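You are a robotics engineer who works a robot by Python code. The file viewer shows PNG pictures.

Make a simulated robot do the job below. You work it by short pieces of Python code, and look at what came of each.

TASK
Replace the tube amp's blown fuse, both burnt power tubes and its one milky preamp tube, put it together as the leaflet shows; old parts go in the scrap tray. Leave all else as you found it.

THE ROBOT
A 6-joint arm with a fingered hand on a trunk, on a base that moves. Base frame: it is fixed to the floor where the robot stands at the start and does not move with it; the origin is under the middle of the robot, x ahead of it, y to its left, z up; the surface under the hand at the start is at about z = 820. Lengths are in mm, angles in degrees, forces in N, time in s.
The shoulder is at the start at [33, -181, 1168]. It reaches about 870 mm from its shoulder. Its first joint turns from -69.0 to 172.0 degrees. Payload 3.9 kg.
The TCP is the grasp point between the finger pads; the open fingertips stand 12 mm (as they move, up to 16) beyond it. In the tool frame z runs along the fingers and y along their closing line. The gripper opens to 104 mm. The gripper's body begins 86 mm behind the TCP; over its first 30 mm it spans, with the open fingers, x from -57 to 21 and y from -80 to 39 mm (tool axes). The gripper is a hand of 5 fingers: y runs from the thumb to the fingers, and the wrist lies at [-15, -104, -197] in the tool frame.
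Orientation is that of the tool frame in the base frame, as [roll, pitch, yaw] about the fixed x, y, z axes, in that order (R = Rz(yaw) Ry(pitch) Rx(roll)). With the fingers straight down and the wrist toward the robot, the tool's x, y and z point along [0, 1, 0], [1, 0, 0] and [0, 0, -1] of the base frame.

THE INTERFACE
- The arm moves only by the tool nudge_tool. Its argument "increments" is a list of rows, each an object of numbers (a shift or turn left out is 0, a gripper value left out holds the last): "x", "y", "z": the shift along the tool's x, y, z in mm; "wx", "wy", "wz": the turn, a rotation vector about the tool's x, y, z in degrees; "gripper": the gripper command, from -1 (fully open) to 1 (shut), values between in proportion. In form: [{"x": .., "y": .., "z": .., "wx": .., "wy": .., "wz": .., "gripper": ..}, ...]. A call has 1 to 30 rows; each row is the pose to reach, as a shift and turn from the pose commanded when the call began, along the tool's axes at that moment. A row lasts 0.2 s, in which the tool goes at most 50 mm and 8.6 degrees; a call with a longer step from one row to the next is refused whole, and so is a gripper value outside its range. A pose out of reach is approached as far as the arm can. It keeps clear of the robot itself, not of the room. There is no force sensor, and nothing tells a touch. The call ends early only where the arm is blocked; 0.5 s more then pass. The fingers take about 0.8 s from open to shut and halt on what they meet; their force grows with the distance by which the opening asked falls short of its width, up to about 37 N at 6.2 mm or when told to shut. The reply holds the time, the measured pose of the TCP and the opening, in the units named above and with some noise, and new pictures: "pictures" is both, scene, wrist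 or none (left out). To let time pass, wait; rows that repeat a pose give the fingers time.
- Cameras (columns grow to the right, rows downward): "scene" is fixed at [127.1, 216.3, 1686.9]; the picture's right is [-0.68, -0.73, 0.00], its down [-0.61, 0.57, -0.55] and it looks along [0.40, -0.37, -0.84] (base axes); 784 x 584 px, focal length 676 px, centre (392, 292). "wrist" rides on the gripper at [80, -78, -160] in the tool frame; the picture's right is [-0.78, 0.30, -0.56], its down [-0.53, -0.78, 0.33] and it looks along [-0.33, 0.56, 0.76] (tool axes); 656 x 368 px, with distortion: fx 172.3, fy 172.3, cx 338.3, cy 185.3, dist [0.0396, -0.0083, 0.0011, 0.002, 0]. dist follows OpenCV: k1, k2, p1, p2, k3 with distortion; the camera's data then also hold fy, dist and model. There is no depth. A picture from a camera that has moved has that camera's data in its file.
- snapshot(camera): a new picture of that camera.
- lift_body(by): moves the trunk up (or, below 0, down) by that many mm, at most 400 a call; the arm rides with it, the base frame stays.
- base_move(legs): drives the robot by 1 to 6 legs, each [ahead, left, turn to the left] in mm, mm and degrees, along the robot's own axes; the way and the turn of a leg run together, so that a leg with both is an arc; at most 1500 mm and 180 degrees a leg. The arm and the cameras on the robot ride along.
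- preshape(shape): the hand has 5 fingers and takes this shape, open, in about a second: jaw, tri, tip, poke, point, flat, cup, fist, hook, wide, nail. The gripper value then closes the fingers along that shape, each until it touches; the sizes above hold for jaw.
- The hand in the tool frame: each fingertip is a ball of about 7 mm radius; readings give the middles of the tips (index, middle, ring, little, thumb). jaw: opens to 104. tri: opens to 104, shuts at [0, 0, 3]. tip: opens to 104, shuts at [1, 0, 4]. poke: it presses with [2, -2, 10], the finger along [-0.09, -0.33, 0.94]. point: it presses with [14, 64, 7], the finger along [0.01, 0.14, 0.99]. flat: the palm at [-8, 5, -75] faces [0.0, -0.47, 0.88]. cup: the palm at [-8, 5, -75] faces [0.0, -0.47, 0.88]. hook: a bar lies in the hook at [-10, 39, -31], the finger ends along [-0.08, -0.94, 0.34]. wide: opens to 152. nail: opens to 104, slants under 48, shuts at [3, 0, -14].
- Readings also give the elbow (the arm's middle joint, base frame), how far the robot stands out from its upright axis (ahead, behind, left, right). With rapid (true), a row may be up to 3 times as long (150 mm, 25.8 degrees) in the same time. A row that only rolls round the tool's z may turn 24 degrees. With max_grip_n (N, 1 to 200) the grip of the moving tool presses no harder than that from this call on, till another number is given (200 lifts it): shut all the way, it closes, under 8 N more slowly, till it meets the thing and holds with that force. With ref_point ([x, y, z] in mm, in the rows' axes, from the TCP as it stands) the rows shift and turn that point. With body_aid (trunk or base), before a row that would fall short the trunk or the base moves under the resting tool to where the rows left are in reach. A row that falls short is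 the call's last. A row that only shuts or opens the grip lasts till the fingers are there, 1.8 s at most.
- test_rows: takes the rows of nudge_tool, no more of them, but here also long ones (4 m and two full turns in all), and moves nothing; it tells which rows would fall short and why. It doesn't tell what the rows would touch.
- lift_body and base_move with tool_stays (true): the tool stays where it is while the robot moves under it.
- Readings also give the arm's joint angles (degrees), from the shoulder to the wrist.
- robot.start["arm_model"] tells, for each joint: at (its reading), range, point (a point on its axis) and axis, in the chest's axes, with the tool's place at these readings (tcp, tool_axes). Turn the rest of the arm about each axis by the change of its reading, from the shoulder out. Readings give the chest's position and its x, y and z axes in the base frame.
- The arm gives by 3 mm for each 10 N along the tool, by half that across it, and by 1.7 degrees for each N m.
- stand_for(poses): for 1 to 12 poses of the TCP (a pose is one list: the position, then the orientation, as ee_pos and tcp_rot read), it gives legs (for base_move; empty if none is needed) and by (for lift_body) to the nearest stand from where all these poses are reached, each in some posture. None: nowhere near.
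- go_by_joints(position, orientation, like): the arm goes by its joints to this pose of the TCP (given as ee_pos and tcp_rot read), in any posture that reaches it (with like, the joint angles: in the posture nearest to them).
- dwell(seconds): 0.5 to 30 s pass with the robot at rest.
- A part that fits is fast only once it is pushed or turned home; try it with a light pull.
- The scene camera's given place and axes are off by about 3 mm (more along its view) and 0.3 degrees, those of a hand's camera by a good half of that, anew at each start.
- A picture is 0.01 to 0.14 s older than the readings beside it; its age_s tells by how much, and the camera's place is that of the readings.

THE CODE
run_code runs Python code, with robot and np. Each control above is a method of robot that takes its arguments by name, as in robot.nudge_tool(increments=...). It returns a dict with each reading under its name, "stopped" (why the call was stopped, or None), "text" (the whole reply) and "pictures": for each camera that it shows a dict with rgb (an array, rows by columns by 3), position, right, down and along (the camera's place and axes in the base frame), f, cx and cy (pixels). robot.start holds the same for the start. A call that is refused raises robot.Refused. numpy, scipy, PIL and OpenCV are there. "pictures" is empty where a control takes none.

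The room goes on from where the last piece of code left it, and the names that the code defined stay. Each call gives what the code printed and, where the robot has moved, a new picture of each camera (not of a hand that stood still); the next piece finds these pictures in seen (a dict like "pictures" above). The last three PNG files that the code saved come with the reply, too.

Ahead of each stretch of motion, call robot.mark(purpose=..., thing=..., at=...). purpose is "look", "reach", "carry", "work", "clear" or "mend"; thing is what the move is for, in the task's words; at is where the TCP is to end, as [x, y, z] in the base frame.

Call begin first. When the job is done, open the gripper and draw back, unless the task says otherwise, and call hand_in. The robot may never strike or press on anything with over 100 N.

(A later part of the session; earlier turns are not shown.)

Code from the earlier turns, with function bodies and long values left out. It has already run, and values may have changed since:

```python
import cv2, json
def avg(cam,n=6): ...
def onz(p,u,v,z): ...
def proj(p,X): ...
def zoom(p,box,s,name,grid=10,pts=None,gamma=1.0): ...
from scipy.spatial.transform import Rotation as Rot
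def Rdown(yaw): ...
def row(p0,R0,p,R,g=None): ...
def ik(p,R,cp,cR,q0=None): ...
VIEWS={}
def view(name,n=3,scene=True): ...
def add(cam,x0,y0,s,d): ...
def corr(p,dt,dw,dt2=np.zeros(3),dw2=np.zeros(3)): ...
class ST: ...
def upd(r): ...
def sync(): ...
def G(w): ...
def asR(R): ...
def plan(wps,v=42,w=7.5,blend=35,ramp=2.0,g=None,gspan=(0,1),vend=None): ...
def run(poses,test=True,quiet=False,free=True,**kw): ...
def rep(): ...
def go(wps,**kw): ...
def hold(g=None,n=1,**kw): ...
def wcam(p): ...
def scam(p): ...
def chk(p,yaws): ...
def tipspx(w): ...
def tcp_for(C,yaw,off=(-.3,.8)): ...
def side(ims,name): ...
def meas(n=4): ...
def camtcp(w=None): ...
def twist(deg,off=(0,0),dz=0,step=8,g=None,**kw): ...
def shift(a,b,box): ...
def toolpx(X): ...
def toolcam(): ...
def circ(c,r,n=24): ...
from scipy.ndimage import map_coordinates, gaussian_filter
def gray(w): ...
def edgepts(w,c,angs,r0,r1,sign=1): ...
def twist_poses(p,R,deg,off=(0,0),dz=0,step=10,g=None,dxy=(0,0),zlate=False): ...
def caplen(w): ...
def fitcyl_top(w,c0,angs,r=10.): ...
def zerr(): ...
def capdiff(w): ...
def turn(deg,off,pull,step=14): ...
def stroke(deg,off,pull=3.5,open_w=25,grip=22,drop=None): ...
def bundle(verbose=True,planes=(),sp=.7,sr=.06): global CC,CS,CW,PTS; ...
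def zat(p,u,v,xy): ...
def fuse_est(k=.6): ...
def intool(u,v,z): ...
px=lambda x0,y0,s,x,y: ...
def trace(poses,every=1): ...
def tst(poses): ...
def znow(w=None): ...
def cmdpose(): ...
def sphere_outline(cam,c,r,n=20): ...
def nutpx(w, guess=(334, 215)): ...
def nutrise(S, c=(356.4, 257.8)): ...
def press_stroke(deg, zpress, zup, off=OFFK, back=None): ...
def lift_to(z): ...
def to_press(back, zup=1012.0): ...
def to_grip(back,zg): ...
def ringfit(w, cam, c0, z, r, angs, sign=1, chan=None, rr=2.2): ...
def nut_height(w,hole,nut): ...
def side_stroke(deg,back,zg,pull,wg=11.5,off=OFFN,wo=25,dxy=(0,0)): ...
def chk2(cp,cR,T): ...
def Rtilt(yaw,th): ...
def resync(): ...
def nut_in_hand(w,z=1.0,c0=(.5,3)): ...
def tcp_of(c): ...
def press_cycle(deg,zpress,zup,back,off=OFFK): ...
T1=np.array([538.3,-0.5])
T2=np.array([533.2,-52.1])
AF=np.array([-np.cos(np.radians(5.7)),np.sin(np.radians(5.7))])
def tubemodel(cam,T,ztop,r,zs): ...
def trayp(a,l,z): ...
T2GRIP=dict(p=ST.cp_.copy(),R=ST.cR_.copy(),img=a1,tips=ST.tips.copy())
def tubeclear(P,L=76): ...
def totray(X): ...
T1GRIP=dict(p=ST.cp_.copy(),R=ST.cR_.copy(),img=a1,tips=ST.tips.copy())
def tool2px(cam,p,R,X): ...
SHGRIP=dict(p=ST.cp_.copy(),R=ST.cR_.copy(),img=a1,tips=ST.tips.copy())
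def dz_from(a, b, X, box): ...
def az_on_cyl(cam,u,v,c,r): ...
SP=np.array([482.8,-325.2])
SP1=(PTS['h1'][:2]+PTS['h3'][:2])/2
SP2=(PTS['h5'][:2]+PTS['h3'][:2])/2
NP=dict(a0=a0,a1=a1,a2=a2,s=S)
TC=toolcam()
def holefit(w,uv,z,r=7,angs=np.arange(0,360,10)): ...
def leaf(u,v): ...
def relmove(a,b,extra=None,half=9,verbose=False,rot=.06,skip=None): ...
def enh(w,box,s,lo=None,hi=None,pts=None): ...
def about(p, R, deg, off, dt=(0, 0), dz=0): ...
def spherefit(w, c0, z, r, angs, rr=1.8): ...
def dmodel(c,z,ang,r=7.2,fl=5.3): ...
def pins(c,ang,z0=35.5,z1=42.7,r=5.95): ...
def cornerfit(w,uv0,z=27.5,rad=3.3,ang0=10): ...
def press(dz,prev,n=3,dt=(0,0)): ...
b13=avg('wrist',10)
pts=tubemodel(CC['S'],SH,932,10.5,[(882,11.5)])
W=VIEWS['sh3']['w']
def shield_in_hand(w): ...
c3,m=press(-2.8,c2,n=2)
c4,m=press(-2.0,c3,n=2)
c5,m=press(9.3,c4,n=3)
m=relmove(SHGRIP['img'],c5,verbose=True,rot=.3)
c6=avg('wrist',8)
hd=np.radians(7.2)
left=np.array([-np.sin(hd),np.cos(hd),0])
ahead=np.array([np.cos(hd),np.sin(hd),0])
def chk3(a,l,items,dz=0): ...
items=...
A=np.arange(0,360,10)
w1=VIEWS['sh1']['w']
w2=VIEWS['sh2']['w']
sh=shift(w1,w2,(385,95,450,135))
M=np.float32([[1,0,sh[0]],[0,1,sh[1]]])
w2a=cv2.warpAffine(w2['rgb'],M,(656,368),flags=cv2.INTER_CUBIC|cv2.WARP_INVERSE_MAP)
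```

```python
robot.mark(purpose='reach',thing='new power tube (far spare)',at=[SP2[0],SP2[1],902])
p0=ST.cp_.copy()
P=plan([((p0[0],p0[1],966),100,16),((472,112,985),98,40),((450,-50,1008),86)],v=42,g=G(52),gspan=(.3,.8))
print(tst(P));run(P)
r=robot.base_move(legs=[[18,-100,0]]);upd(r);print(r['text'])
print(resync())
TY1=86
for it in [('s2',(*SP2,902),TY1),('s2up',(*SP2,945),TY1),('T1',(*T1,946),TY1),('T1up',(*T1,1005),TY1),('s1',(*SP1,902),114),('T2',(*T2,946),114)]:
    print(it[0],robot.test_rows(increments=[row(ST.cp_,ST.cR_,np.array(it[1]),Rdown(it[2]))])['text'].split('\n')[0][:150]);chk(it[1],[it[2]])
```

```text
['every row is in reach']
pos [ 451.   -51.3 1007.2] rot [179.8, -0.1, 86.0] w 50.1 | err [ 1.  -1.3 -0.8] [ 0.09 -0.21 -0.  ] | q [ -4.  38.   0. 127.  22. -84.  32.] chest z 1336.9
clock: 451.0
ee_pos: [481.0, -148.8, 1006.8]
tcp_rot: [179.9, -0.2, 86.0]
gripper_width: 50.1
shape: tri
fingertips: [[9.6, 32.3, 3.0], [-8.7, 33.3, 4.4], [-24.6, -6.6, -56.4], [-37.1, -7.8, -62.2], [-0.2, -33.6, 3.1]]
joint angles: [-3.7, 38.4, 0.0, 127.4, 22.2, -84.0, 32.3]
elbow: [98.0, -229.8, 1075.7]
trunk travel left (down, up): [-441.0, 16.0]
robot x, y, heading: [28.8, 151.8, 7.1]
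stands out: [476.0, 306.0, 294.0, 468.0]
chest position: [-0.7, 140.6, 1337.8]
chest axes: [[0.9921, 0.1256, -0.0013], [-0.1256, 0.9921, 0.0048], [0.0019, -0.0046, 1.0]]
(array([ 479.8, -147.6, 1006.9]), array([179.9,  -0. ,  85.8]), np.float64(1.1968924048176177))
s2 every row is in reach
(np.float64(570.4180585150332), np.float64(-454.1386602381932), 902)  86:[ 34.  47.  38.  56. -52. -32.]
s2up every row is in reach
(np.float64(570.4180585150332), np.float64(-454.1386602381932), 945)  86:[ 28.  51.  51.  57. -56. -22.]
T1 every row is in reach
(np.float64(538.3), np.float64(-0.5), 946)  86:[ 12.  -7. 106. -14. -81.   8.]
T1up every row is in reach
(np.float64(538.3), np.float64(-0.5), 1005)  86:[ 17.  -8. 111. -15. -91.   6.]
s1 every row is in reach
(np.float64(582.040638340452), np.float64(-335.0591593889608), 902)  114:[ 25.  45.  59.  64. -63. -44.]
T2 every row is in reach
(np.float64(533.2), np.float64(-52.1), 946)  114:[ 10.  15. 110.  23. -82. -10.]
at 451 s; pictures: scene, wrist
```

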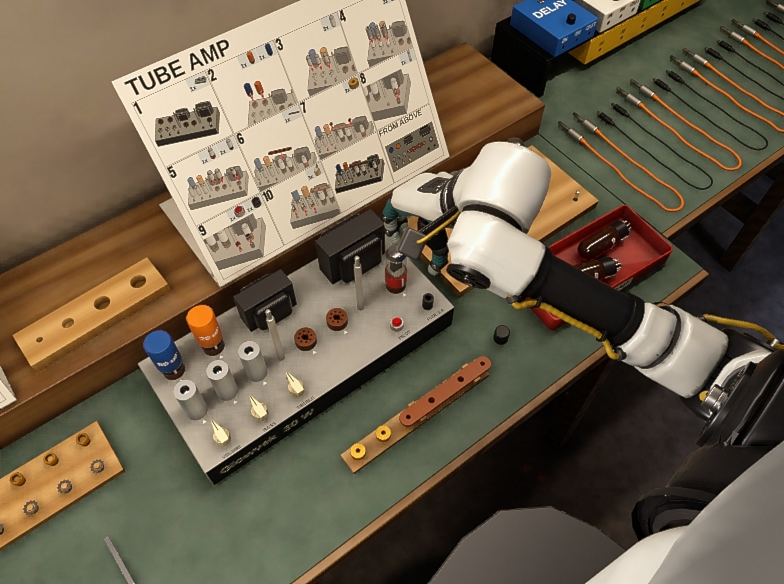

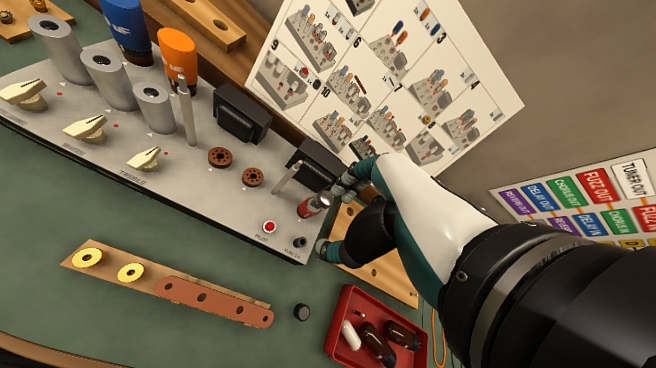

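```python
for uv in [(449,158.5),(543,106)]: print(onz(CC['S'],*uv,895))
pg=tcp_for((SP2[0],SP2[1],902.5),TY1,(-.3,0))
P=plan([((505,-330,978),82,60),((pg[0],pg[1],958),TY1,18),((pg[0],pg[1],935),TY1,6),(pg,TY1)],v=38,g=G(47),gspan=(.1,.5))
print(tst(P));trace(P)
run(P)
view('n1a',n=10);W=VIEWS['n1a']['w'];S=VIEWS['n1a']['s']
pts=np.r_[tubemodel(wcam(W),SP2,927,16,[(838,15),(859,15)]),proj(wcam(W),[np.r_[SP2+15*AF,z] for z in range(838,860,4)])]
side([zoom(W,(285,180,370,255),8,None,pts=pts,gamma=.8),zoom(W,(285,180,370,255),8,None,gamma=.8)],'a.png')
print(camtcp(W)[0],ST.tips)
```

```text
[ 633.7 -374.3  895. ]
[ 611.4 -579.7  895. ]
["would fall short: row 5 (row 5: the arm can't take that pose from this posture; short by 35.0 mm and 1.0 degrees; another posture of the arm reaches the last pose; with body_aid the robot looks for a "]
[ 481. -158. 1005.] [ -5.  42. 126.  24. -81.  34.] e0 elbow[  95. -247. 1089.]
[ 485. -186. 1001.] [ -9.  51. 123.  29. -73.  39.] e0 elbow[  88. -286. 1129.]
[ 490. -222.  995.] [-15.  63. 119.  34. -61.  46.] e0 elbow[  86. -324. 1185.]
[ 495. -259.  989.] [-23.  74. 114.  37. -49.  52.] e0 elbow[  93. -347. 1244.]
[ 501. -296.  983.] [-28.  82. 108.  40. -38.  55.] e1 elbow[ 105. -354. 1283.]
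[ 511. -331.  978.] [-19.  74. 101.  48. -42.  38.] e0 elbow[  98. -346. 1244.]
[ 524. -366.  972.] [ -9.  67.  92.  54. -47.  22.] e0 elbow[ 108. -331. 1207.]
[ 541. -399.  967.] [  3.  61.  81.  57. -52.   7.] e0 elbow[ 134. -313. 1180.]
[ 559. -432.  962.] [ 16.  56.  67.  58. -56.  -9.] e0 elbow[ 174. -292. 1169.]
[ 570. -454.  941.] [ 29.  51.  50.  57. -56. -23.] e0 elbow[ 217. -270. 1170.]
[ 570. -454.  913.] [ 32.  48.  42.  56. -53. -29.] e0 elbow[ 231. -258. 1168.]
[ 570. -454.  902.] [ 34.  47.  38.  56. -52. -31.] e0 elbow[ 239. -253. 1170.]
TEST: would fall short: row 5 (row 5: the arm can't take that pose from this posture; short by 35.0 mm and 1.0 degrees; another posture of the arm reaches the last pose; with body_aid the robot looks for a place from which the rows are in reach)
fingertips at the last pose, as now bent (base frame): [[604.0, -447.0, 899.0], [603.0, -465.0, 899.0], [562.0, -478.0, 959.0], [561.0, -490.0, 965.0], [537.0, 
Traceback (most recent call last):
  File "code164", line 5, in <module>
    run(P)
    ~~~^^^
  File "code14", line 41, in run
    if 'fall short' in t and 'no row' not in t and 'none' not in t[:40]: print('TEST:',t[:400]);raise RuntimeError('reach')
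                                                                                                ^^^^^^^^^^^^^^^^^^^^^^^^^^^
RuntimeError: reach
at 451 s; pictures: scene, wrist
```

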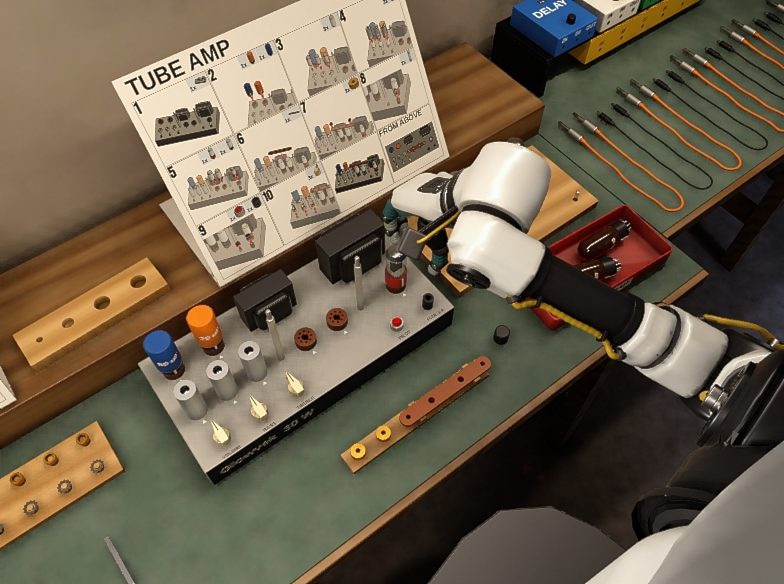

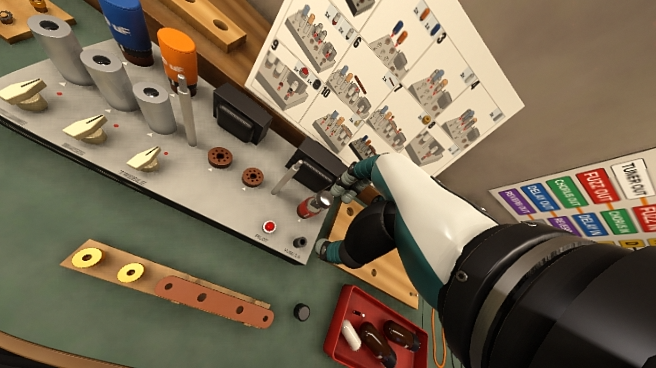

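```python
def Rlean(yaw,th,ph): return Rtilt(yaw,th)@Rot.from_euler('x',ph,degrees=True).as_matrix()
for w1,R1 in [((525,-275,962),Rdown(80)),((525,-275,962),Rtilt(78,10)),((535,-275,960),Rdown(76))]:
    P=plan([((492,-195,995),84,30),(w1,R1,50),((pg[0],pg[1],955),TY1,18),((pg[0],pg[1],935),TY1,6),(pg,TY1)],v=38,g=G(47),gspan=(.1,.5))
    print(tst(P));trace(P)
```

```text
['every row is in reach']
[ 482. -157. 1005.] [ -5.  41. 126.  24. -81.  34.] e0 elbow[  96. -243. 1087.]
[ 489. -184.  998.] [ -7.  48. 122.  27. -75.  37.] e0 elbow[  93. -272. 1114.]
[ 501. -217.  986.] [ -8.  52. 117.  30. -69.  38.] e0 elbow[  94. -289. 1133.]
[ 514. -249.  973.] [ -7.  53. 110.  32. -64.  35.] e0 elbow[  99. -292. 1138.]
[ 526. -283.  964.] [ -5.  55. 103.  36. -60.  31.] e0 elbow[ 107. -295. 1144.]
[ 536. -319.  960.] [ -2.  56.  96.  41. -57.  25.] e0 elbow[ 117. -299. 1152.]
[ 545. -355.  959.] [  2.  57.  88.  47. -55.  16.] e0 elbow[ 130. -300. 1158.]
[ 554. -391.  957.] [  8.  56.  78.  53. -55.   4.] e0 elbow[ 150. -295. 1160.]
[ 564. -427.  956.] [ 18.  54.  66.  56. -56.  -9.] e0 elbow[ 179. -286. 1163.]
[ 570. -454.  941.] [ 29.  51.  50.  57. -56. -23.] e0 elbow[ 217. -270. 1170.]
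[ 570. -454.  913.] [ 32.  48.  42.  56. -53. -29.] e0 elbow[ 232. -258. 1168.]
[ 570. -454.  902.] [ 34.  47.  38.  56. -52. -31.] e0 elbow[ 239. -253. 1170.]
['every row is in reach']
[ 482. -157. 1005.] [ -5.  41. 126.  24. -81.  34.] e0 elbow[  96. -243. 1087.]
[ 489. -184.  998.] [ -7.  47. 122.  27. -75.  37.] e0 elbow[  93. -271. 1112.]
[ 501. -217.  986.] [ -6.  48. 117.  26. -73.  35.] e0 elbow[  98. -273. 1115.]
[ 514. -249.  973.] [ -2.  45. 110.  22. -73.  30.] e0 elbow[ 109. -261. 1105.]
[ 526. -283.  964.] [ -0.  46. 104.  23. -70.  28.] e0 elbow[ 118. -264. 1110.]
[ 536. -319.  960.] [  1.  50.  97.  29. -64.  24.] e0 elbow[ 124. -277. 1126.]
[ 545. -355.  959.] [  3.  54.  90.  38. -59.  17.] e0 elbow[ 133. -289. 1143.]
[ 554. -391.  957.] [  8.  55.  80.  46. -56.   7.] e0 elbow[ 149. -291. 1153.]
[ 564. -427.  956.] [ 17.  54.  67.  54. -56.  -7.] e0 elbow[ 178. -285. 1161.]
[ 570. -454.  941.] [ 29.  51.  50.  57. -56. -23.] e0 elbow[ 217. -270. 1170.]
[ 570. -454.  913.] [ 32.  48.  42.  56. -53. -29.] e0 elbow[ 232. -258. 1168.]
[ 570. -454.  902.] [ 34.  47.  38.  56. -52. -31.] e0 elbow[ 239. -253. 1170.]
['every row is in reach']
[ 482. -157. 1005.] [ -5.  41. 126.  24. -81.  34.] e0 elbow[  96. -244. 1087.]
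[ 490. -184.  997.] [ -7.  48. 122.  27. -75.  37.] e0 elbow[  93. -272. 1113.]
[ 504. -216.  986.] [ -7.  50. 116.  29. -70.  37.] e0 elbow[  97. -282. 1125.]
[ 520. -247.  973.] [ -4.  50. 109.  30. -68.  35.] e0 elbow[ 106. -278. 1122.]
[ 533. -281.  963.] [ -1.  50. 102.  32. -64.  32.] e0 elbow[ 116. -280. 1127.]
[ 543. -316.  959.] [  1.  53.  95.  37. -60.  26.] e0 elbow[ 125. -286. 1138.]
[ 550. -353.  958.] [  4.  55.  87.  44. -57.  18.] e0 elbow[ 136. -292. 1149.]
[ 558. -390.  957.] [  9.  55.  78.  50. -55.   6.] e0 elbow[ 153. -291. 1156.]
[ 565. -426.  956.] [ 18.  54.  66.  55. -56.  -8.] e0 elbow[ 180. -284. 1162.]
[ 570. -454.  941.] [ 29.  51.  50.  57. -56. -23.] e0 elbow[ 217. -270. 1170.]
[ 570. -454.  913.] [ 32.  48.  42.  56. -53. -29.] e0 elbow[ 231. -258. 1168.]
[ 570. -454.  902.] [ 34.  47.  38.  56. -52. -31.] e0 elbow[ 239. -253. 1170.]
at 451 s; pictures: scene, wrist
```

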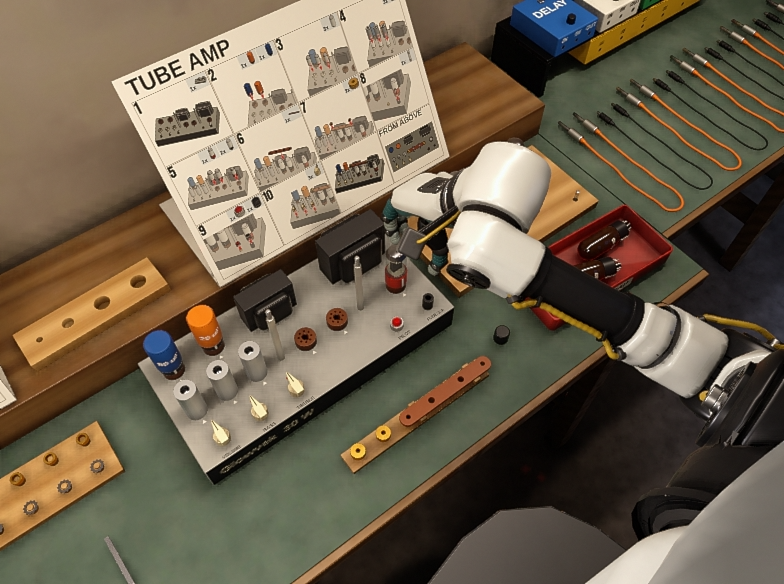

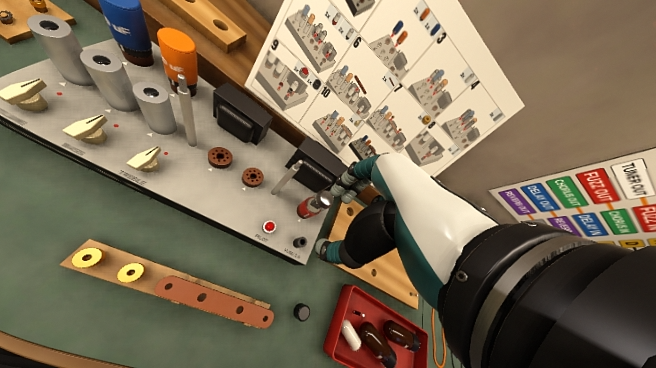

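```python
P=plan([((492,-195,995),84,30),((525,-275,962),80,50),((pg[0],pg[1],958),TY1,18),((pg[0],pg[1],935),TY1,6),(pg,TY1)],v=38,g=G(48),gspan=(.1,.5))
run(P)
view('n1a',n=10);W=VIEWS['n1a']['w'];S=VIEWS['n1a']['s']
pts=np.r_[tubemodel(wcam(W),SP2,927,16,[(838,15),(859,15)]),proj(wcam(W),[np.r_[SP2+15*AF,z] for z in range(838,860,4)])]
side([zoom(W,(285,180,370,255),8,None,pts=pts,gamma=.8),zoom(W,(285,180,370,255),8,None,gamma=.8)],'a.png')
print(camtcp(W)[0],ST.tips)
```

```text
pos [ 572.9 -455.3  900.4] rot [-179.9, 0.1, 86.3] w 47.8 | err [ 2.46 -1.46 -2.1 ] [-0.09  0.11  0.3 ] | q [ 33.  48.   0.  40.  56. -52. -31.] chest z 1336.8
[ 572.6 -453.6  900.5] [[  8.8  31.3   4.6]
 [ -9.3  31.1   3.4]
 [-24.6  -6.6 -56.4]
 [-37.1  -7.8 -62.2]
 [ -0.2 -31.6   3.2]]
at 454 s; pictures: scene, wrist, a.png
```

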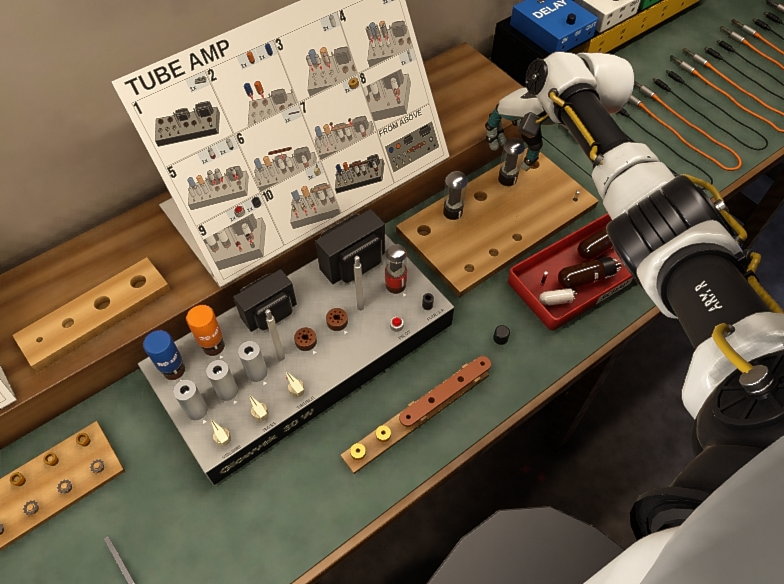

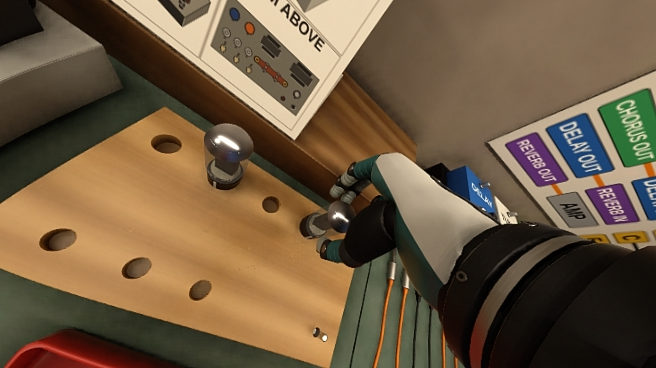

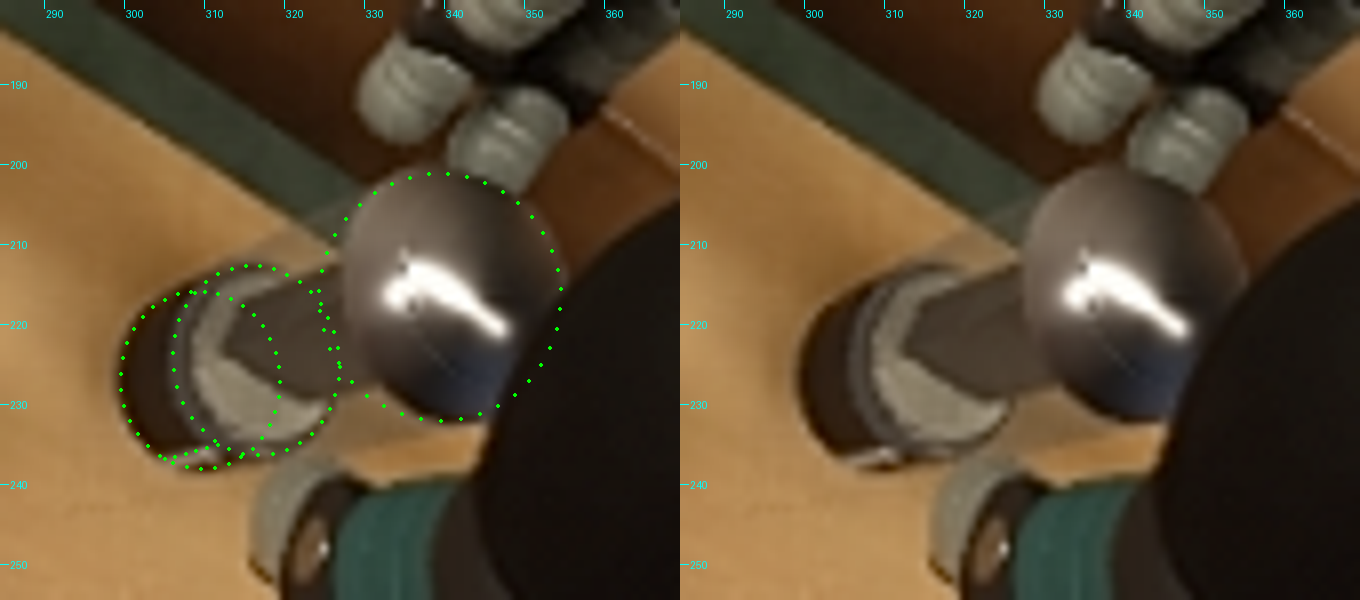

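```python
def tubefit(w,zb,c0=(0,0)):
    # base bottom ring (dark against bright), getter cap, inner plate corner; all in the tool frame
    b=ringfit(w,TC,c0,zb,15,np.arange(-100,50,5),rr=2.5)
    cap=spherefit(w,c0,zb-73,15.6,np.r_[np.arange(150,300,8)],rr=2.5)
    return b[0].round(2),round(b[1],2),cap
def lineaz(w,c,zb,zs=(5,16)):
    # azimuth (tool frame) of the white line on the base
    g=w['rgb'].astype(float).mean(2);A=np.arange(-140,0,.5);sc=[]
    for a in np.radians(A):
        P=proj(TC,[[c[0]+15.1*np.cos(a),c[1]+15.1*np.sin(a),zb-z] for z in np.linspace(zs[0],zs[1],10)]);sc.append(map_coordinates(g,[P[:,1],P[:,0]],order=3).mean())
    sc=np.array(sc);k=(A>-105)&(A<-35);i=np.argmax(np.where(k,sc,0));return A[i]
f0=tubefit(W,62.5,(0,-2));print(f0,lineaz(W,f0[0],62.5))
for nm,G_,zb in [('T1 old',T1GRIP,66.3),('T2 old',T2GRIP,62.6)]:
    f=tubefit(G_['img'],zb);print(nm,f,lineaz(G_['img'],f[0],zb))
N1=dict(a0=W)
d=ST.cR_@np.array([f0[0][0]+.3,f0[0][1]-.6,0]);print(d)
pg2=ST.cp_+d
run([(pg2,ST.cR_,G(42)),(pg2,ST.cR_,G(38))],test=False,quiet=True)
a1=avg('wrist',6);print(tubefit(a1,62.5))
```

```text
(array([ 0.1, -1.9]), np.float64(0.22), (array([-3.5, -0.9]), 0.11)) -96.0
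T1 old (array([1.3, 1.4]), np.float64(0.92), (array([-1.2, -0.3]), 0.08)) -98.0
T2 old (array([1.4, 0.1]), np.float64(1.25), (array([ 3.7, -1.6]), -0.01)) -53.5
[-2.5  0.6 -0. ]
(array([-0. ,  2.8]), np.float64(0.11), (array([-0.2,  2. ]), -0.11))
at 456 s; pictures: scene, wrist
```

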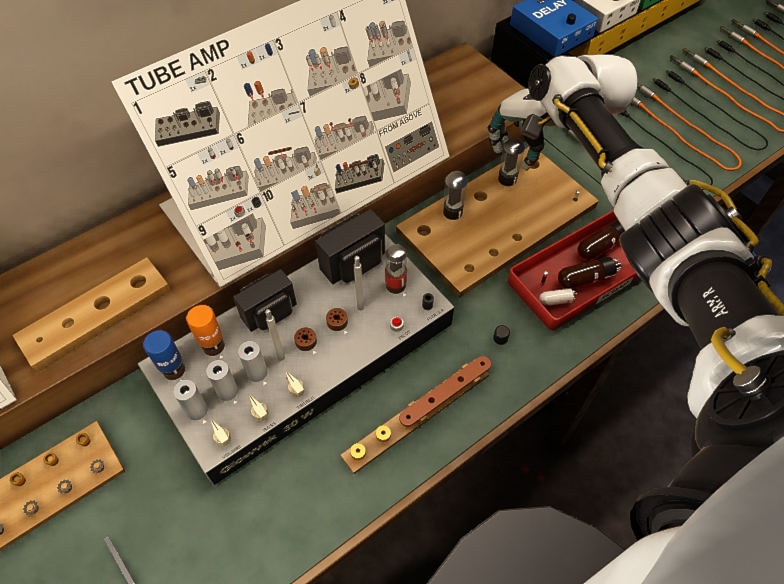

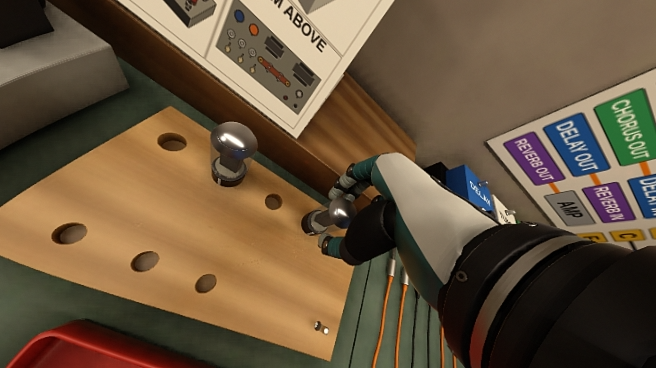

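```python
m=relmove(W,a1,verbose=True,rot=.3,extra=[np.r_[SP,838],np.r_[SP1,838],np.r_[465,-503,845]]);print(m,ST.p,camtcp(a1)[0])
zb=62.5+m[2];f1=tubefit(a1,zb,(0,2));print(f1)
pg3=ST.cp_+ST.cR_@np.array([0,np.clip((f1[0][1]-.6)*.6,0,1.5),0])
run([(pg3,ST.cR_,G(35)),(pg3,ST.cR_,1.0)],test=False,max_grip_n=24)
a2=avg('wrist',8);m2=relmove(a1,a2,rot=.3);print(m2,ST.tips[[0,1,4]].tolist());zb+=m2[2]
f2=tubefit(a2,zb,(0,1));print(zb,f2,lineaz(a2,f2[0],zb))
robot.mark(purpose='carry',thing='new power tube (left socket)',at=[538,-0.5,953])
go([(pg3+[0,0,26],TY1)],v=7)
a3=avg('wrist',10);f3=tubefit(a3,zb,(0,1));print(f3,lineaz(a3,f3[0],zb),ST.tips[[0,1,4]].tolist())
N1.update(a1=a1,a2=a2,a3=a3,zb=zb)
side([enh(x,(292,195,360,248),8) for x in (W,a2,a3)],'a.png')
S=avg('scene',8);N1['s']=S
zoom(S,(485,110,545,195),11,'b.png',gamma=.8)
```

```text
7 pts rms 0.2525464002730073
[-5.   1.5  1.6 -0.2  0.4 -0.1] [ 567.3 -453.1  900.9] [ 568.2 -453.   903.2]
(array([-0.5,  3.4]), np.float64(0.13), (array([-4.6,  4.6]), 0.17))
pos [ 570.6 -454.   901.6] rot [-179.9, 0.1, 86.1] w 29.7 | err [ 1.17 -0.68 -0.9 ] [-0.09  0.11  0.1 ] | q [ 30.  48.   0.  43.  56. -52. -28.] chest z 1336.8
[ 2.  -0.7  0.8  0.1  0.2  0. ] [[9.1, 20.0, 3.6], [-9.5, 21.2, 3.2], [0.3, -20.7, 3.5]]
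64.85000000000001 (array([0.1, 0.8]), np.float64(0.16), (array([-0.9,  0.4]), 0.08)) -95.0
pos [ 570.  -452.7  928.5] rot [-180.0, 0.3, 86.3] w 27.0 | err [0.57 0.62 0.  ] [-0.3   0.02  0.3 ] | q [ 26.  51.   0.  52.  57. -55. -22.] chest z 1336.8
(array([-0.7,  2. ]), np.float64(0.13), (array([-1.4,  1.7]), 0.15)) -98.0 [[9.1, 20.0, 3.6], [-9.5, 21.2, 3.2], [-0.1, -20.7, 3.0]]
at 458 s; pictures: scene, wrist, a.png, b.png
```

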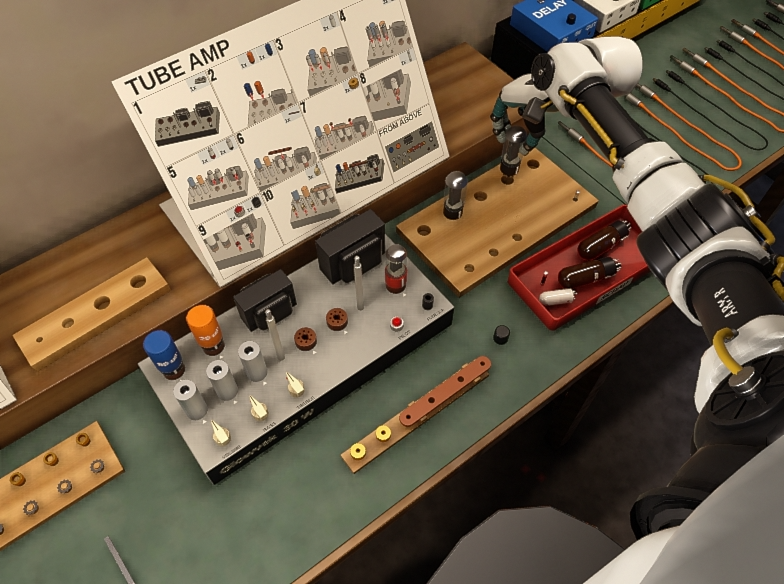

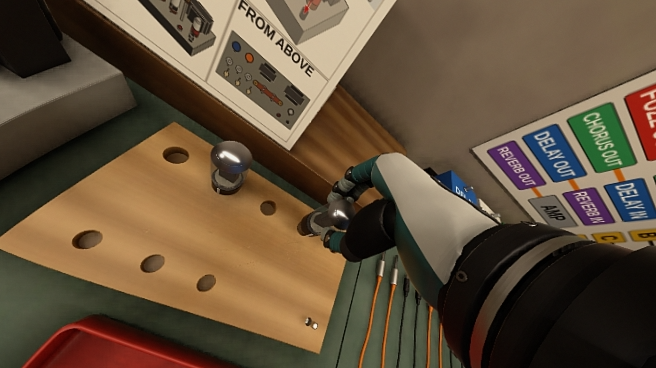

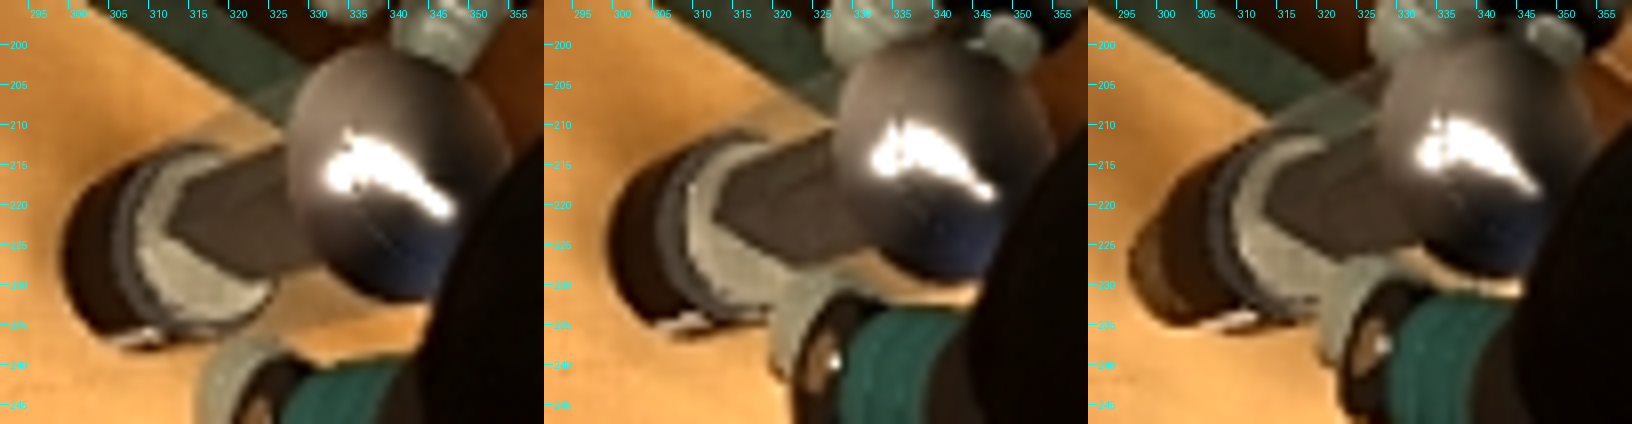

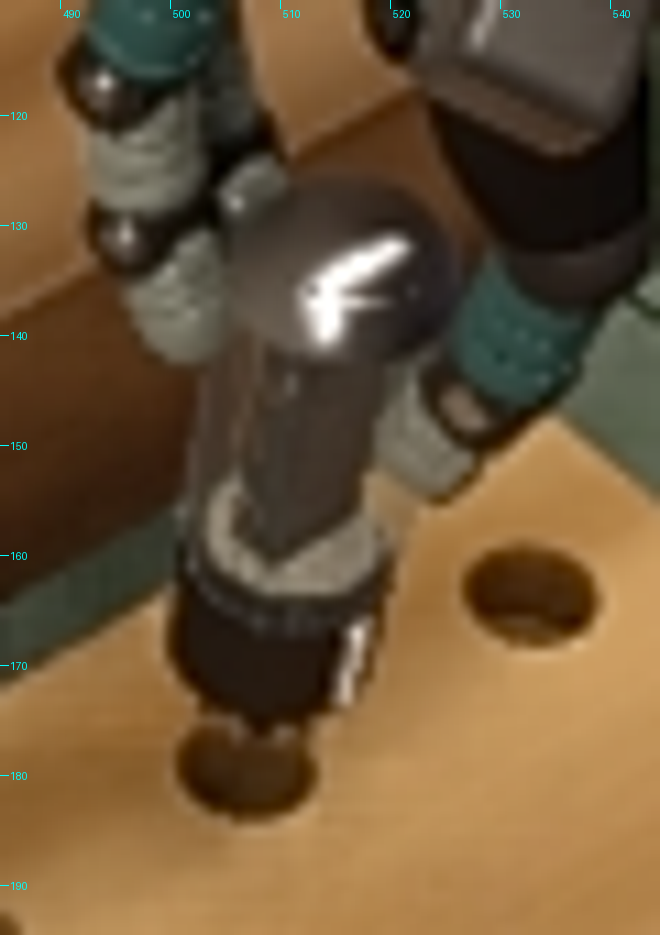

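```python
ph=tcp_for((T1[0],T1[1],975),TY1,(-.6,1.8))
P=plan([((535,-400,945),Rtilt(82,3),40),((510,-280,965),Rtilt(74,10),50),((468,-170,997),Rtilt(78,6),40),((468,-40,998),TY1,40),((ph[0],ph[1],992),TY1,12),(ph,TY1)],v=38,w=6)
print(tst(P));trace(P);tubeclear(P,79)
```

```text
['every row is in reach']
[ 564. -445.  931.] [ 23.  52.  56.  57. -54. -18.] e0 elbow[ 199. -273. 1160.]
[ 549. -422.  938.] [ 10.  55.  71.  53. -52.  -2.] e0 elbow[ 157. -291. 1157.]
[ 534. -389.  946.] [ -0.  58.  85.  46. -52.  15.] e0 elbow[ 125. -304. 1162.]
[ 525. -353.  953.] [ -5.  57.  94.  36. -56.  27.] e0 elbow[ 111. -303. 1157.]
[ 518. -317.  959.] [ -5.  53. 101.  27. -64.  33.] e0 elbow[ 106. -290. 1137.]
[ 508. -281.  966.] [ -4.  48. 108.  20. -72.  35.] e0 elbow[ 104. -272. 1115.]
[ 497. -247.  975.] [ -4.  44. 114.  16. -78.  35.] e0 elbow[ 101. -255. 1097.]
[ 484. -213.  984.] [ -5.  40. 120.  14. -82.  35.] e0 elbow[  96. -240. 1083.]
[ 473. -179.  993.] [ -4.  34. 124.  11. -87.  32.] e0 elbow[  95. -212. 1062.]
[ 468. -142.  997.] [ -1.  25. 127.   6. -92.  26.] e0 elbow[ 101. -164. 1037.]
[ 468. -105.  998.] [  2.  15. 127.   1. -94.  19.] e0 elbow[ 109. -108. 1018.]
[469. -67. 998.] [  4.   5. 127.  -4. -95.  12.] e0 elbow[ 115.  -51. 1011.]
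[485. -34. 997.] [  7.  -3. 123. -10. -94.   7.] e0 elbow[ 130.   -3. 1014.]
[515. -13. 994.] [ 12.  -7. 116. -13. -92.   6.] e0 elbow[ 153.   22. 1023.]
[536.   0. 985.] [ 15.  -8. 111. -14. -88.   6.] e0 elbow[ 166.   32. 1028.]
[537.   0. 975.] [ 14.  -8. 110. -14. -86.   7.] e0 elbow[ 161.   31. 1027.]
[ 564. -446.  852.] [ 549. -424.  859.] [ 533. -394.  868.] [ 524. -361.  874.] [ 515. -327.  881.] [ 505. -293.  888.] [ 494. -258.  897.] [ 482. -223.  906.] [ 472. -187.  914.] [ 467. -148.  918.] [ 467. -109.  919.] [469. -69. 919.] [485. -34. 918.] [515. -13. 915.] [536.   0. 906.] [537.   0. 896.]
at 458 s; pictures: scene, wrist
```

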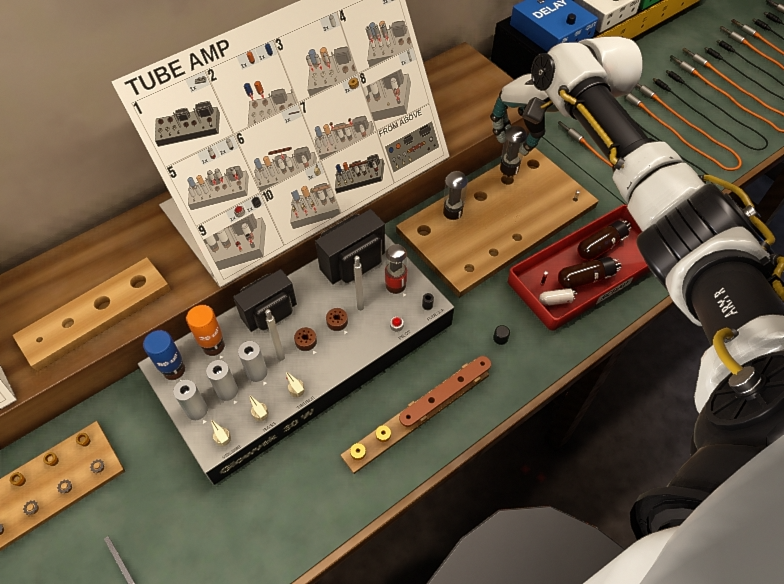

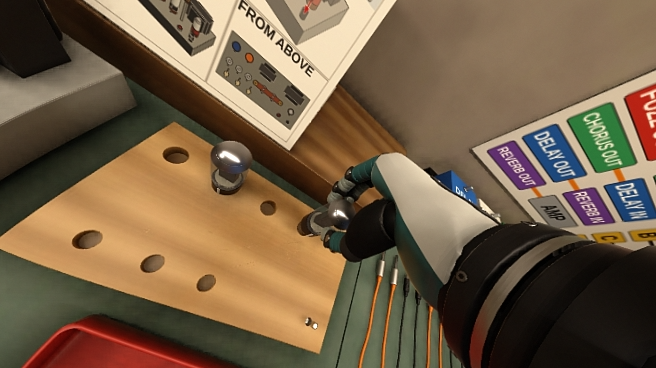

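```python
run(P)
view('n1b',n=12);W=VIEWS['n1b']['w']
zt=(ST.p[2]+camtcp(W)[0][2])/2;zs=zt-888.6;print(zt)
f=tubefit(W,N1['zb'],(0,1));print(f,lineaz(W,f[0],N1['zb']),ST.tips[[0,1,4]].tolist())
c0=(ST.R.T@(np.r_[T1,888.6]-ST.p))[:2];print(c0)
pts=np.r_[proj(TC,circ((*c0,zs),14.5)),proj(TC,circ((*c0,zs+15),14.5)),proj(TC,circ((*f[0],N1['zb']),15))]
side([enh(W,(280,200,345,255),11),enh(W,(280,200,345,255),11,pts=pts)],'a.png')
```

```text
pos [537.4  -0.1 974.6] rot [-179.8, -0.3, 86.0] w 25.0 | err [ 0.85 -0.32 -0.4 ] [0.31 0.18 0.  ] | q [ 14.  -8.   0. 110. -14. -87.   7.] chest z 1337.1
975.0443434052447
(array([0.8, 1.4]), np.float64(0.65), (array([ 1.7, -1.6]), -0.3)) -99.0 [[10.0, 19.6, 3.7], [-9.6, 20.1, 3.3], [-0.1, -20.7, 3.0]]
[-0.8  1.2]
at 463 s; pictures: scene, wrist, a.png
```

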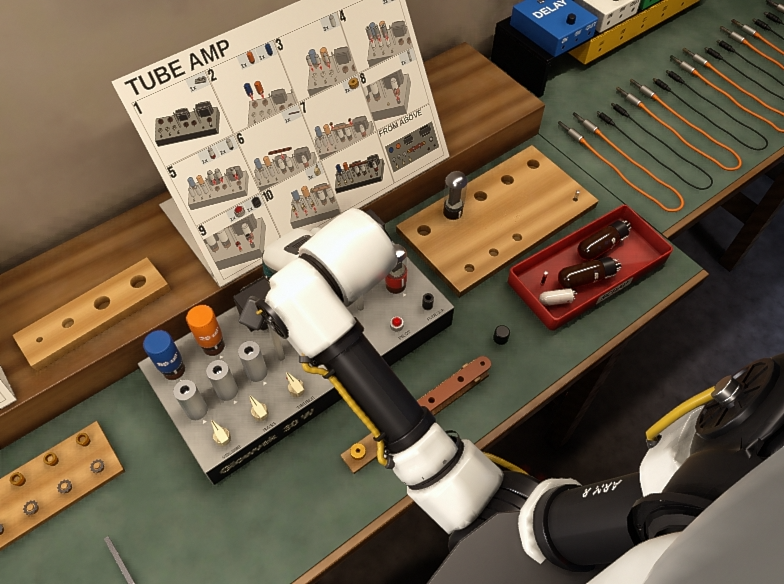

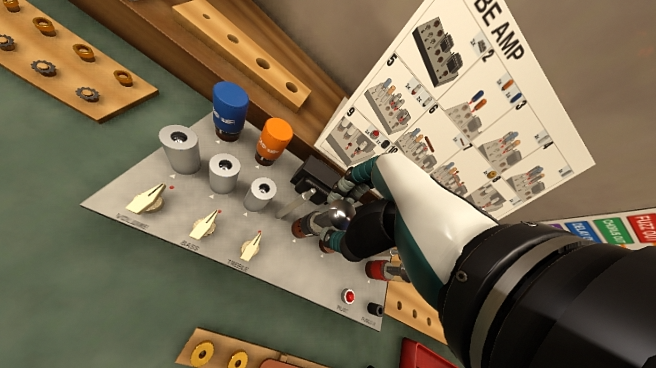

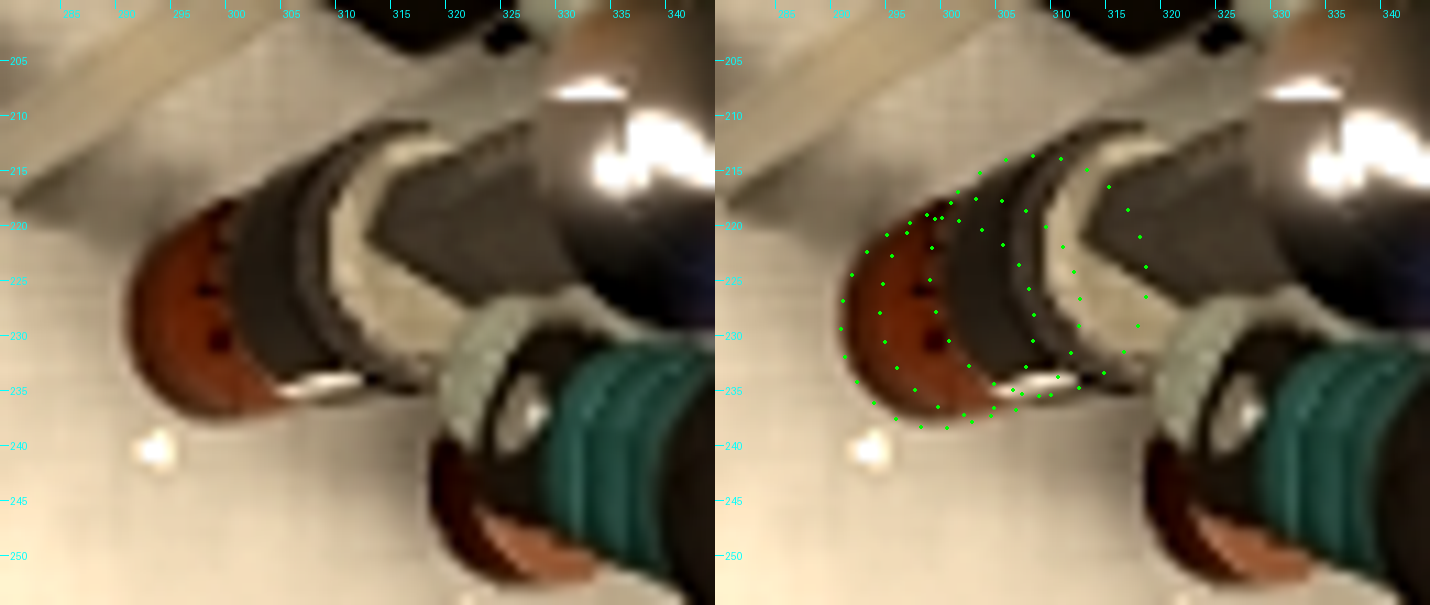

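```python
def blob(w,u,v,r=2.0,sign=-1,ch=0):
    g=w['rgb'].astype(float)[...,ch]
    for it in range(5):
        U,V=np.meshgrid(np.arange(int(u)-4,int(u)+6),np.arange(int(v)-4,int(v)+6));d=np.hypot(U-u,V-v)
        bg=np.median(g[V,U][(d>r*.8)&(d<r*1.3)]);wt=np.clip(sign*(g[V,U]-bg),0,None)*np.clip(r-d+.5,0,1)
        u,v=(wt*U).sum()/wt.sum(),(wt*V).sum()/wt.sum()
    return u,v
def sockfit(w,zs,yaw,c0,ks=(0,1,2)):
    o=[]
    for k in ks:
        a=np.radians(-90+(yaw-84.3)+22.5+45*k);e=8.75*np.array([np.cos(a),np.sin(a)])
        uv=blob(w,*proj(TC,np.r_[np.array(c0)+e,zs]),1.6);o.append(intool(*uv,zs)[:2]-e)
    return np.array(o).round(2)
print(sockfit(W,zs,86,(0,1.5)))
print('sock outline',ringfit(W,TC,(0,1.5),zs+15,14.5,np.arange(-100,40,5),rr=2.5))
zb=N1['zb']
for nm,w in [('a0',N1['a0']),('a2',N1['a2']),('a3',N1['a3']),('now',W)]:
    z=62.5 if nm=='a0' else zb;c=(0,-2) if nm=='a0' else (-.5,1.5)
    r1=ringfit(w,TC,c,z,15,np.arange(-75,25,4),rr=2.0,chan=(1,0,0),sign=1)
    r2=ringfit(w,TC,c,z-27,13,np.arange(-110,70,4),rr=2.0,chan=(1,1,1),sign=-1)
    print(nm,'base',r1[0].round(2),round(r1[1],2),'mica',r2[0].round(2),round(r2[1],2),round(r2[2],2),'shift vs a2',shift(N1['a2'],w,(306,214,321,230)))
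def edgeang(w,uv0,uv1,z):
    g=w['rgb'].astype(float)[...,1];a=np.array(uv0);b=np.array(uv1);t=(b-a)/np.linalg.norm(b-a);n=np.array([-t[1],t[0]]);E=[]
    for s in np.linspace(.12,.88,25):
        r=np.arange(-1.8,1.8,.05);Pp=a+s*(b-a)+r[:,None]*n;v=map_coordinates(g,[Pp[:,1],Pp[:,0]],order=1)
        fr=np.clip((v-v[:6].mean())/(v[-6:].mean()-v[:6].mean()),0,1);E.append(a+s*(b-a)+(r[-1]-fr.sum()*.05)*n)
    X=np.array([intool(*e,z)[:2] for e in E]);k=np.polyfit(X[:,0],X[:,1],1);return round(np.degrees(np.arctan(k[0])),1)
print(edgeang(N1['a0'],(312,223.8),(322.7,229.6),35.5),edgeang(N1['a2'],(312.6,221.8),(322.8,227.5),37.8),edgeang(N1['a3'],(313,221.3),(322,227),37.8),edgeang(W,(312.5,221.4),(322,227.2),37.8))
```

```text
[[-0.5  2.5]
 [-0.9  2.6]
 [-5.6  2.6]]
sock outline (array([-0.5,  1.9]), np.float64(0.1627899599297047), np.float64(-0.03861173919092309))
a0 base [ 0.  -2.1] 0.15 mica [ 0.3 -3.2] 0.2 0.01 shift vs a2 [-0.28999999165534973, 1.7300000190734863]
a2 base [-0.   0.7] 0.09 mica [-0.3 -0.3] 0.17 -0.03 shift vs a2 [0.11999999731779099, 0.10999999940395355]
a3 base [-0.7  2.2] 0.21 mica [-0.8  0.7] 0.21 -0.03 shift vs a2 [0.9200000166893005, -0.09000000357627869]
now base [-1.2  1.6] 0.27 mica [-0.5  0.4] 0.25 -0.02 shift vs a2 [0.550000011920929, 0.009999999776482582]
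3.6 1.1 1.4 2.2
at 463 s; pictures: none, as the robot has not moved
```

```python
robot.mark(purpose='work',thing='new power tube (left socket)',at=[537.2,0.2,953.5])
pi=ST.cp_+ST.cR_@np.array([0.1,.6,0])
go([((pi[0],pi[1],973),85.5,1),((pi[0],pi[1],962),85.5)],v=3)
d0=avg('wrist',10);m=relmove(W,d0,verbose=True,rot=.3);print(m,ST.cR_.T@m[:3],camtcp(d0)[0]);zs1=zs+m[2]
def basefit(w,zb,c=(-.5,1.5)):
    r1=ringfit(w,TC,c,zb,15,np.arange(-75,25,4),rr=2.0,chan=(1,0,0),sign=1)
    r2=ringfit(w,TC,c,zb-27,13,np.arange(-110,70,4),rr=2.0,chan=(1,1,1),sign=-1)
    return r1[0].round(2),r2[0].round(2)
print('sock',ringfit(d0,TC,(0,1.5),zs1+15,14.5,np.arange(-100,40,5),rr=2.5),basefit(d0,zb))
side([enh(x,(280,200,345,255),11) for x in (W,d0)],'a.png')
```

```text
pos [537.7   0.6 963.5] rot [179.8, -0.1, 85.5] w 25.0 | err [0.55 0.32 1.5 ] [ 0.08 -0.21 -0.  ] | q [ 13.  -8.   0. 109. -14. -84.   7.] chest z 1337.7
31 pts rms 0.2225952807580089
[  0.3   0.1 -11.   -0.3  -0.4  -0.5] [ 0.1  0.3 11. ] [538.2   0.5 963.5]
sock (array([0.1, 1.2]), np.float64(0.07508272838273555), np.float64(0.004178474310469582)) (array([-0.7,  1.8]), array([-0.4,  0.3]))
at 465 s; pictures: scene, wrist, a.png
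```

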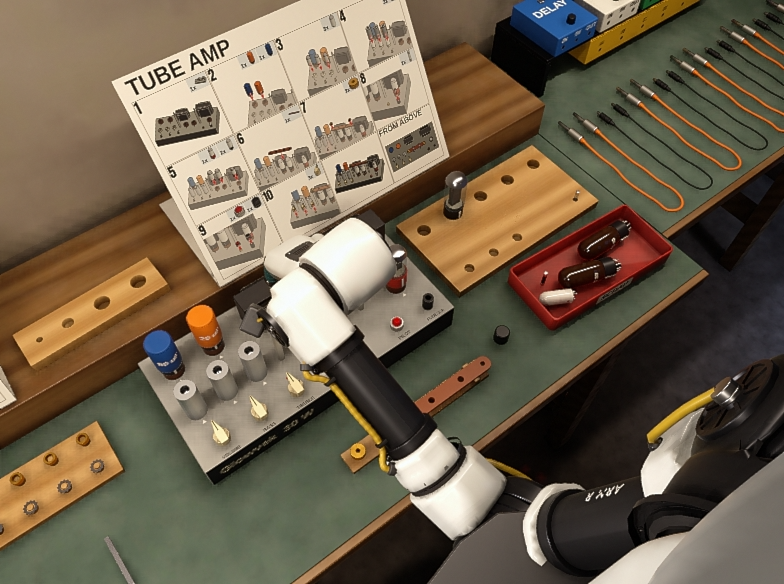

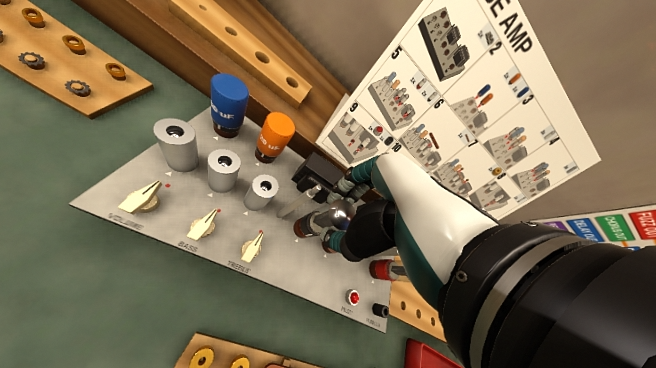

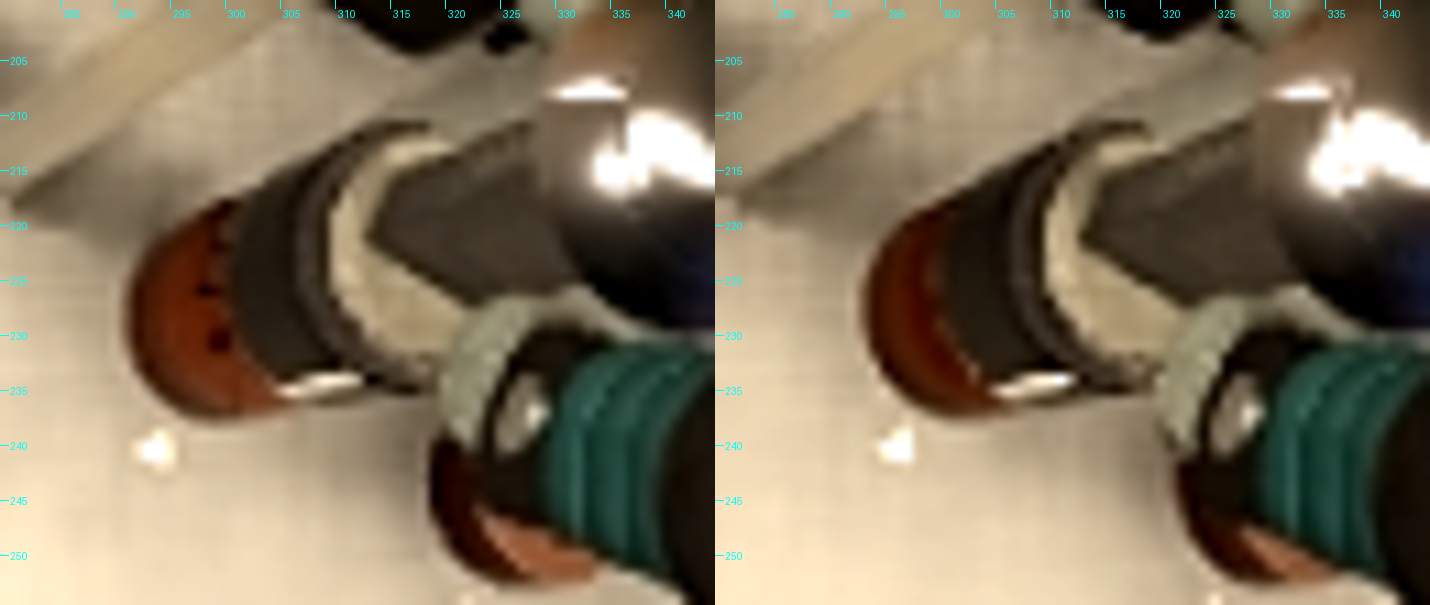

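```python
d1,m=press(-3.5,d0,n=2);tot=m[2]
if m[2]<-.6:
    d2,m=press(-3.5,d1,n=2);tot+=m[2]
else: d2=d1
print(tot,basefit(d2,zb))
side([enh(x,(280,200,345,255),11) for x in (d0,d2)],'a.png')
```

```text
pos [536.9   0.3 961.3] rot [179.6, 0.1, 85.5] w 24.4 | err [-0.25  0.02  2.8 ] [-0.13 -0.39  0.  ] | q [ 12.  -8.   0. 108. -15. -84.   8.] chest z 1337.9
moved [-0.5  0.  -2.  -0.  -0.2 -0. ] cam [536.9   1.4 961.9] cmd [537.2   0.3 958.5] [[8.9, 19.0, 3.1], [-9.6, 20.1, 3.3], [-0.1, -20.7, 3.0]]
pos [537.2   0.9 959.1] rot [179.8, 0.0, 85.5] w 24.3 | err [0.05 0.62 4.1 ] [-0.02 -0.2   0.  ] | q [ 12.  -8.   0. 108. -15. -83.   8.] chest z 1337.9
moved [-0.1  0.5 -2.8  0.   0.  -0. ] cam [538.1   0.4 958.8] cmd [537.2   0.3 955. ] [[8.9, 19.0, 3.1], [-9.6, 20.1, 3.3], [-0.1, -20.7, 3.0]]
-4.869999999999999 (array([-0.4,  2.7]), array([-0.6,  0.7]))
at 466 s; pictures: scene, wrist, a.png
```

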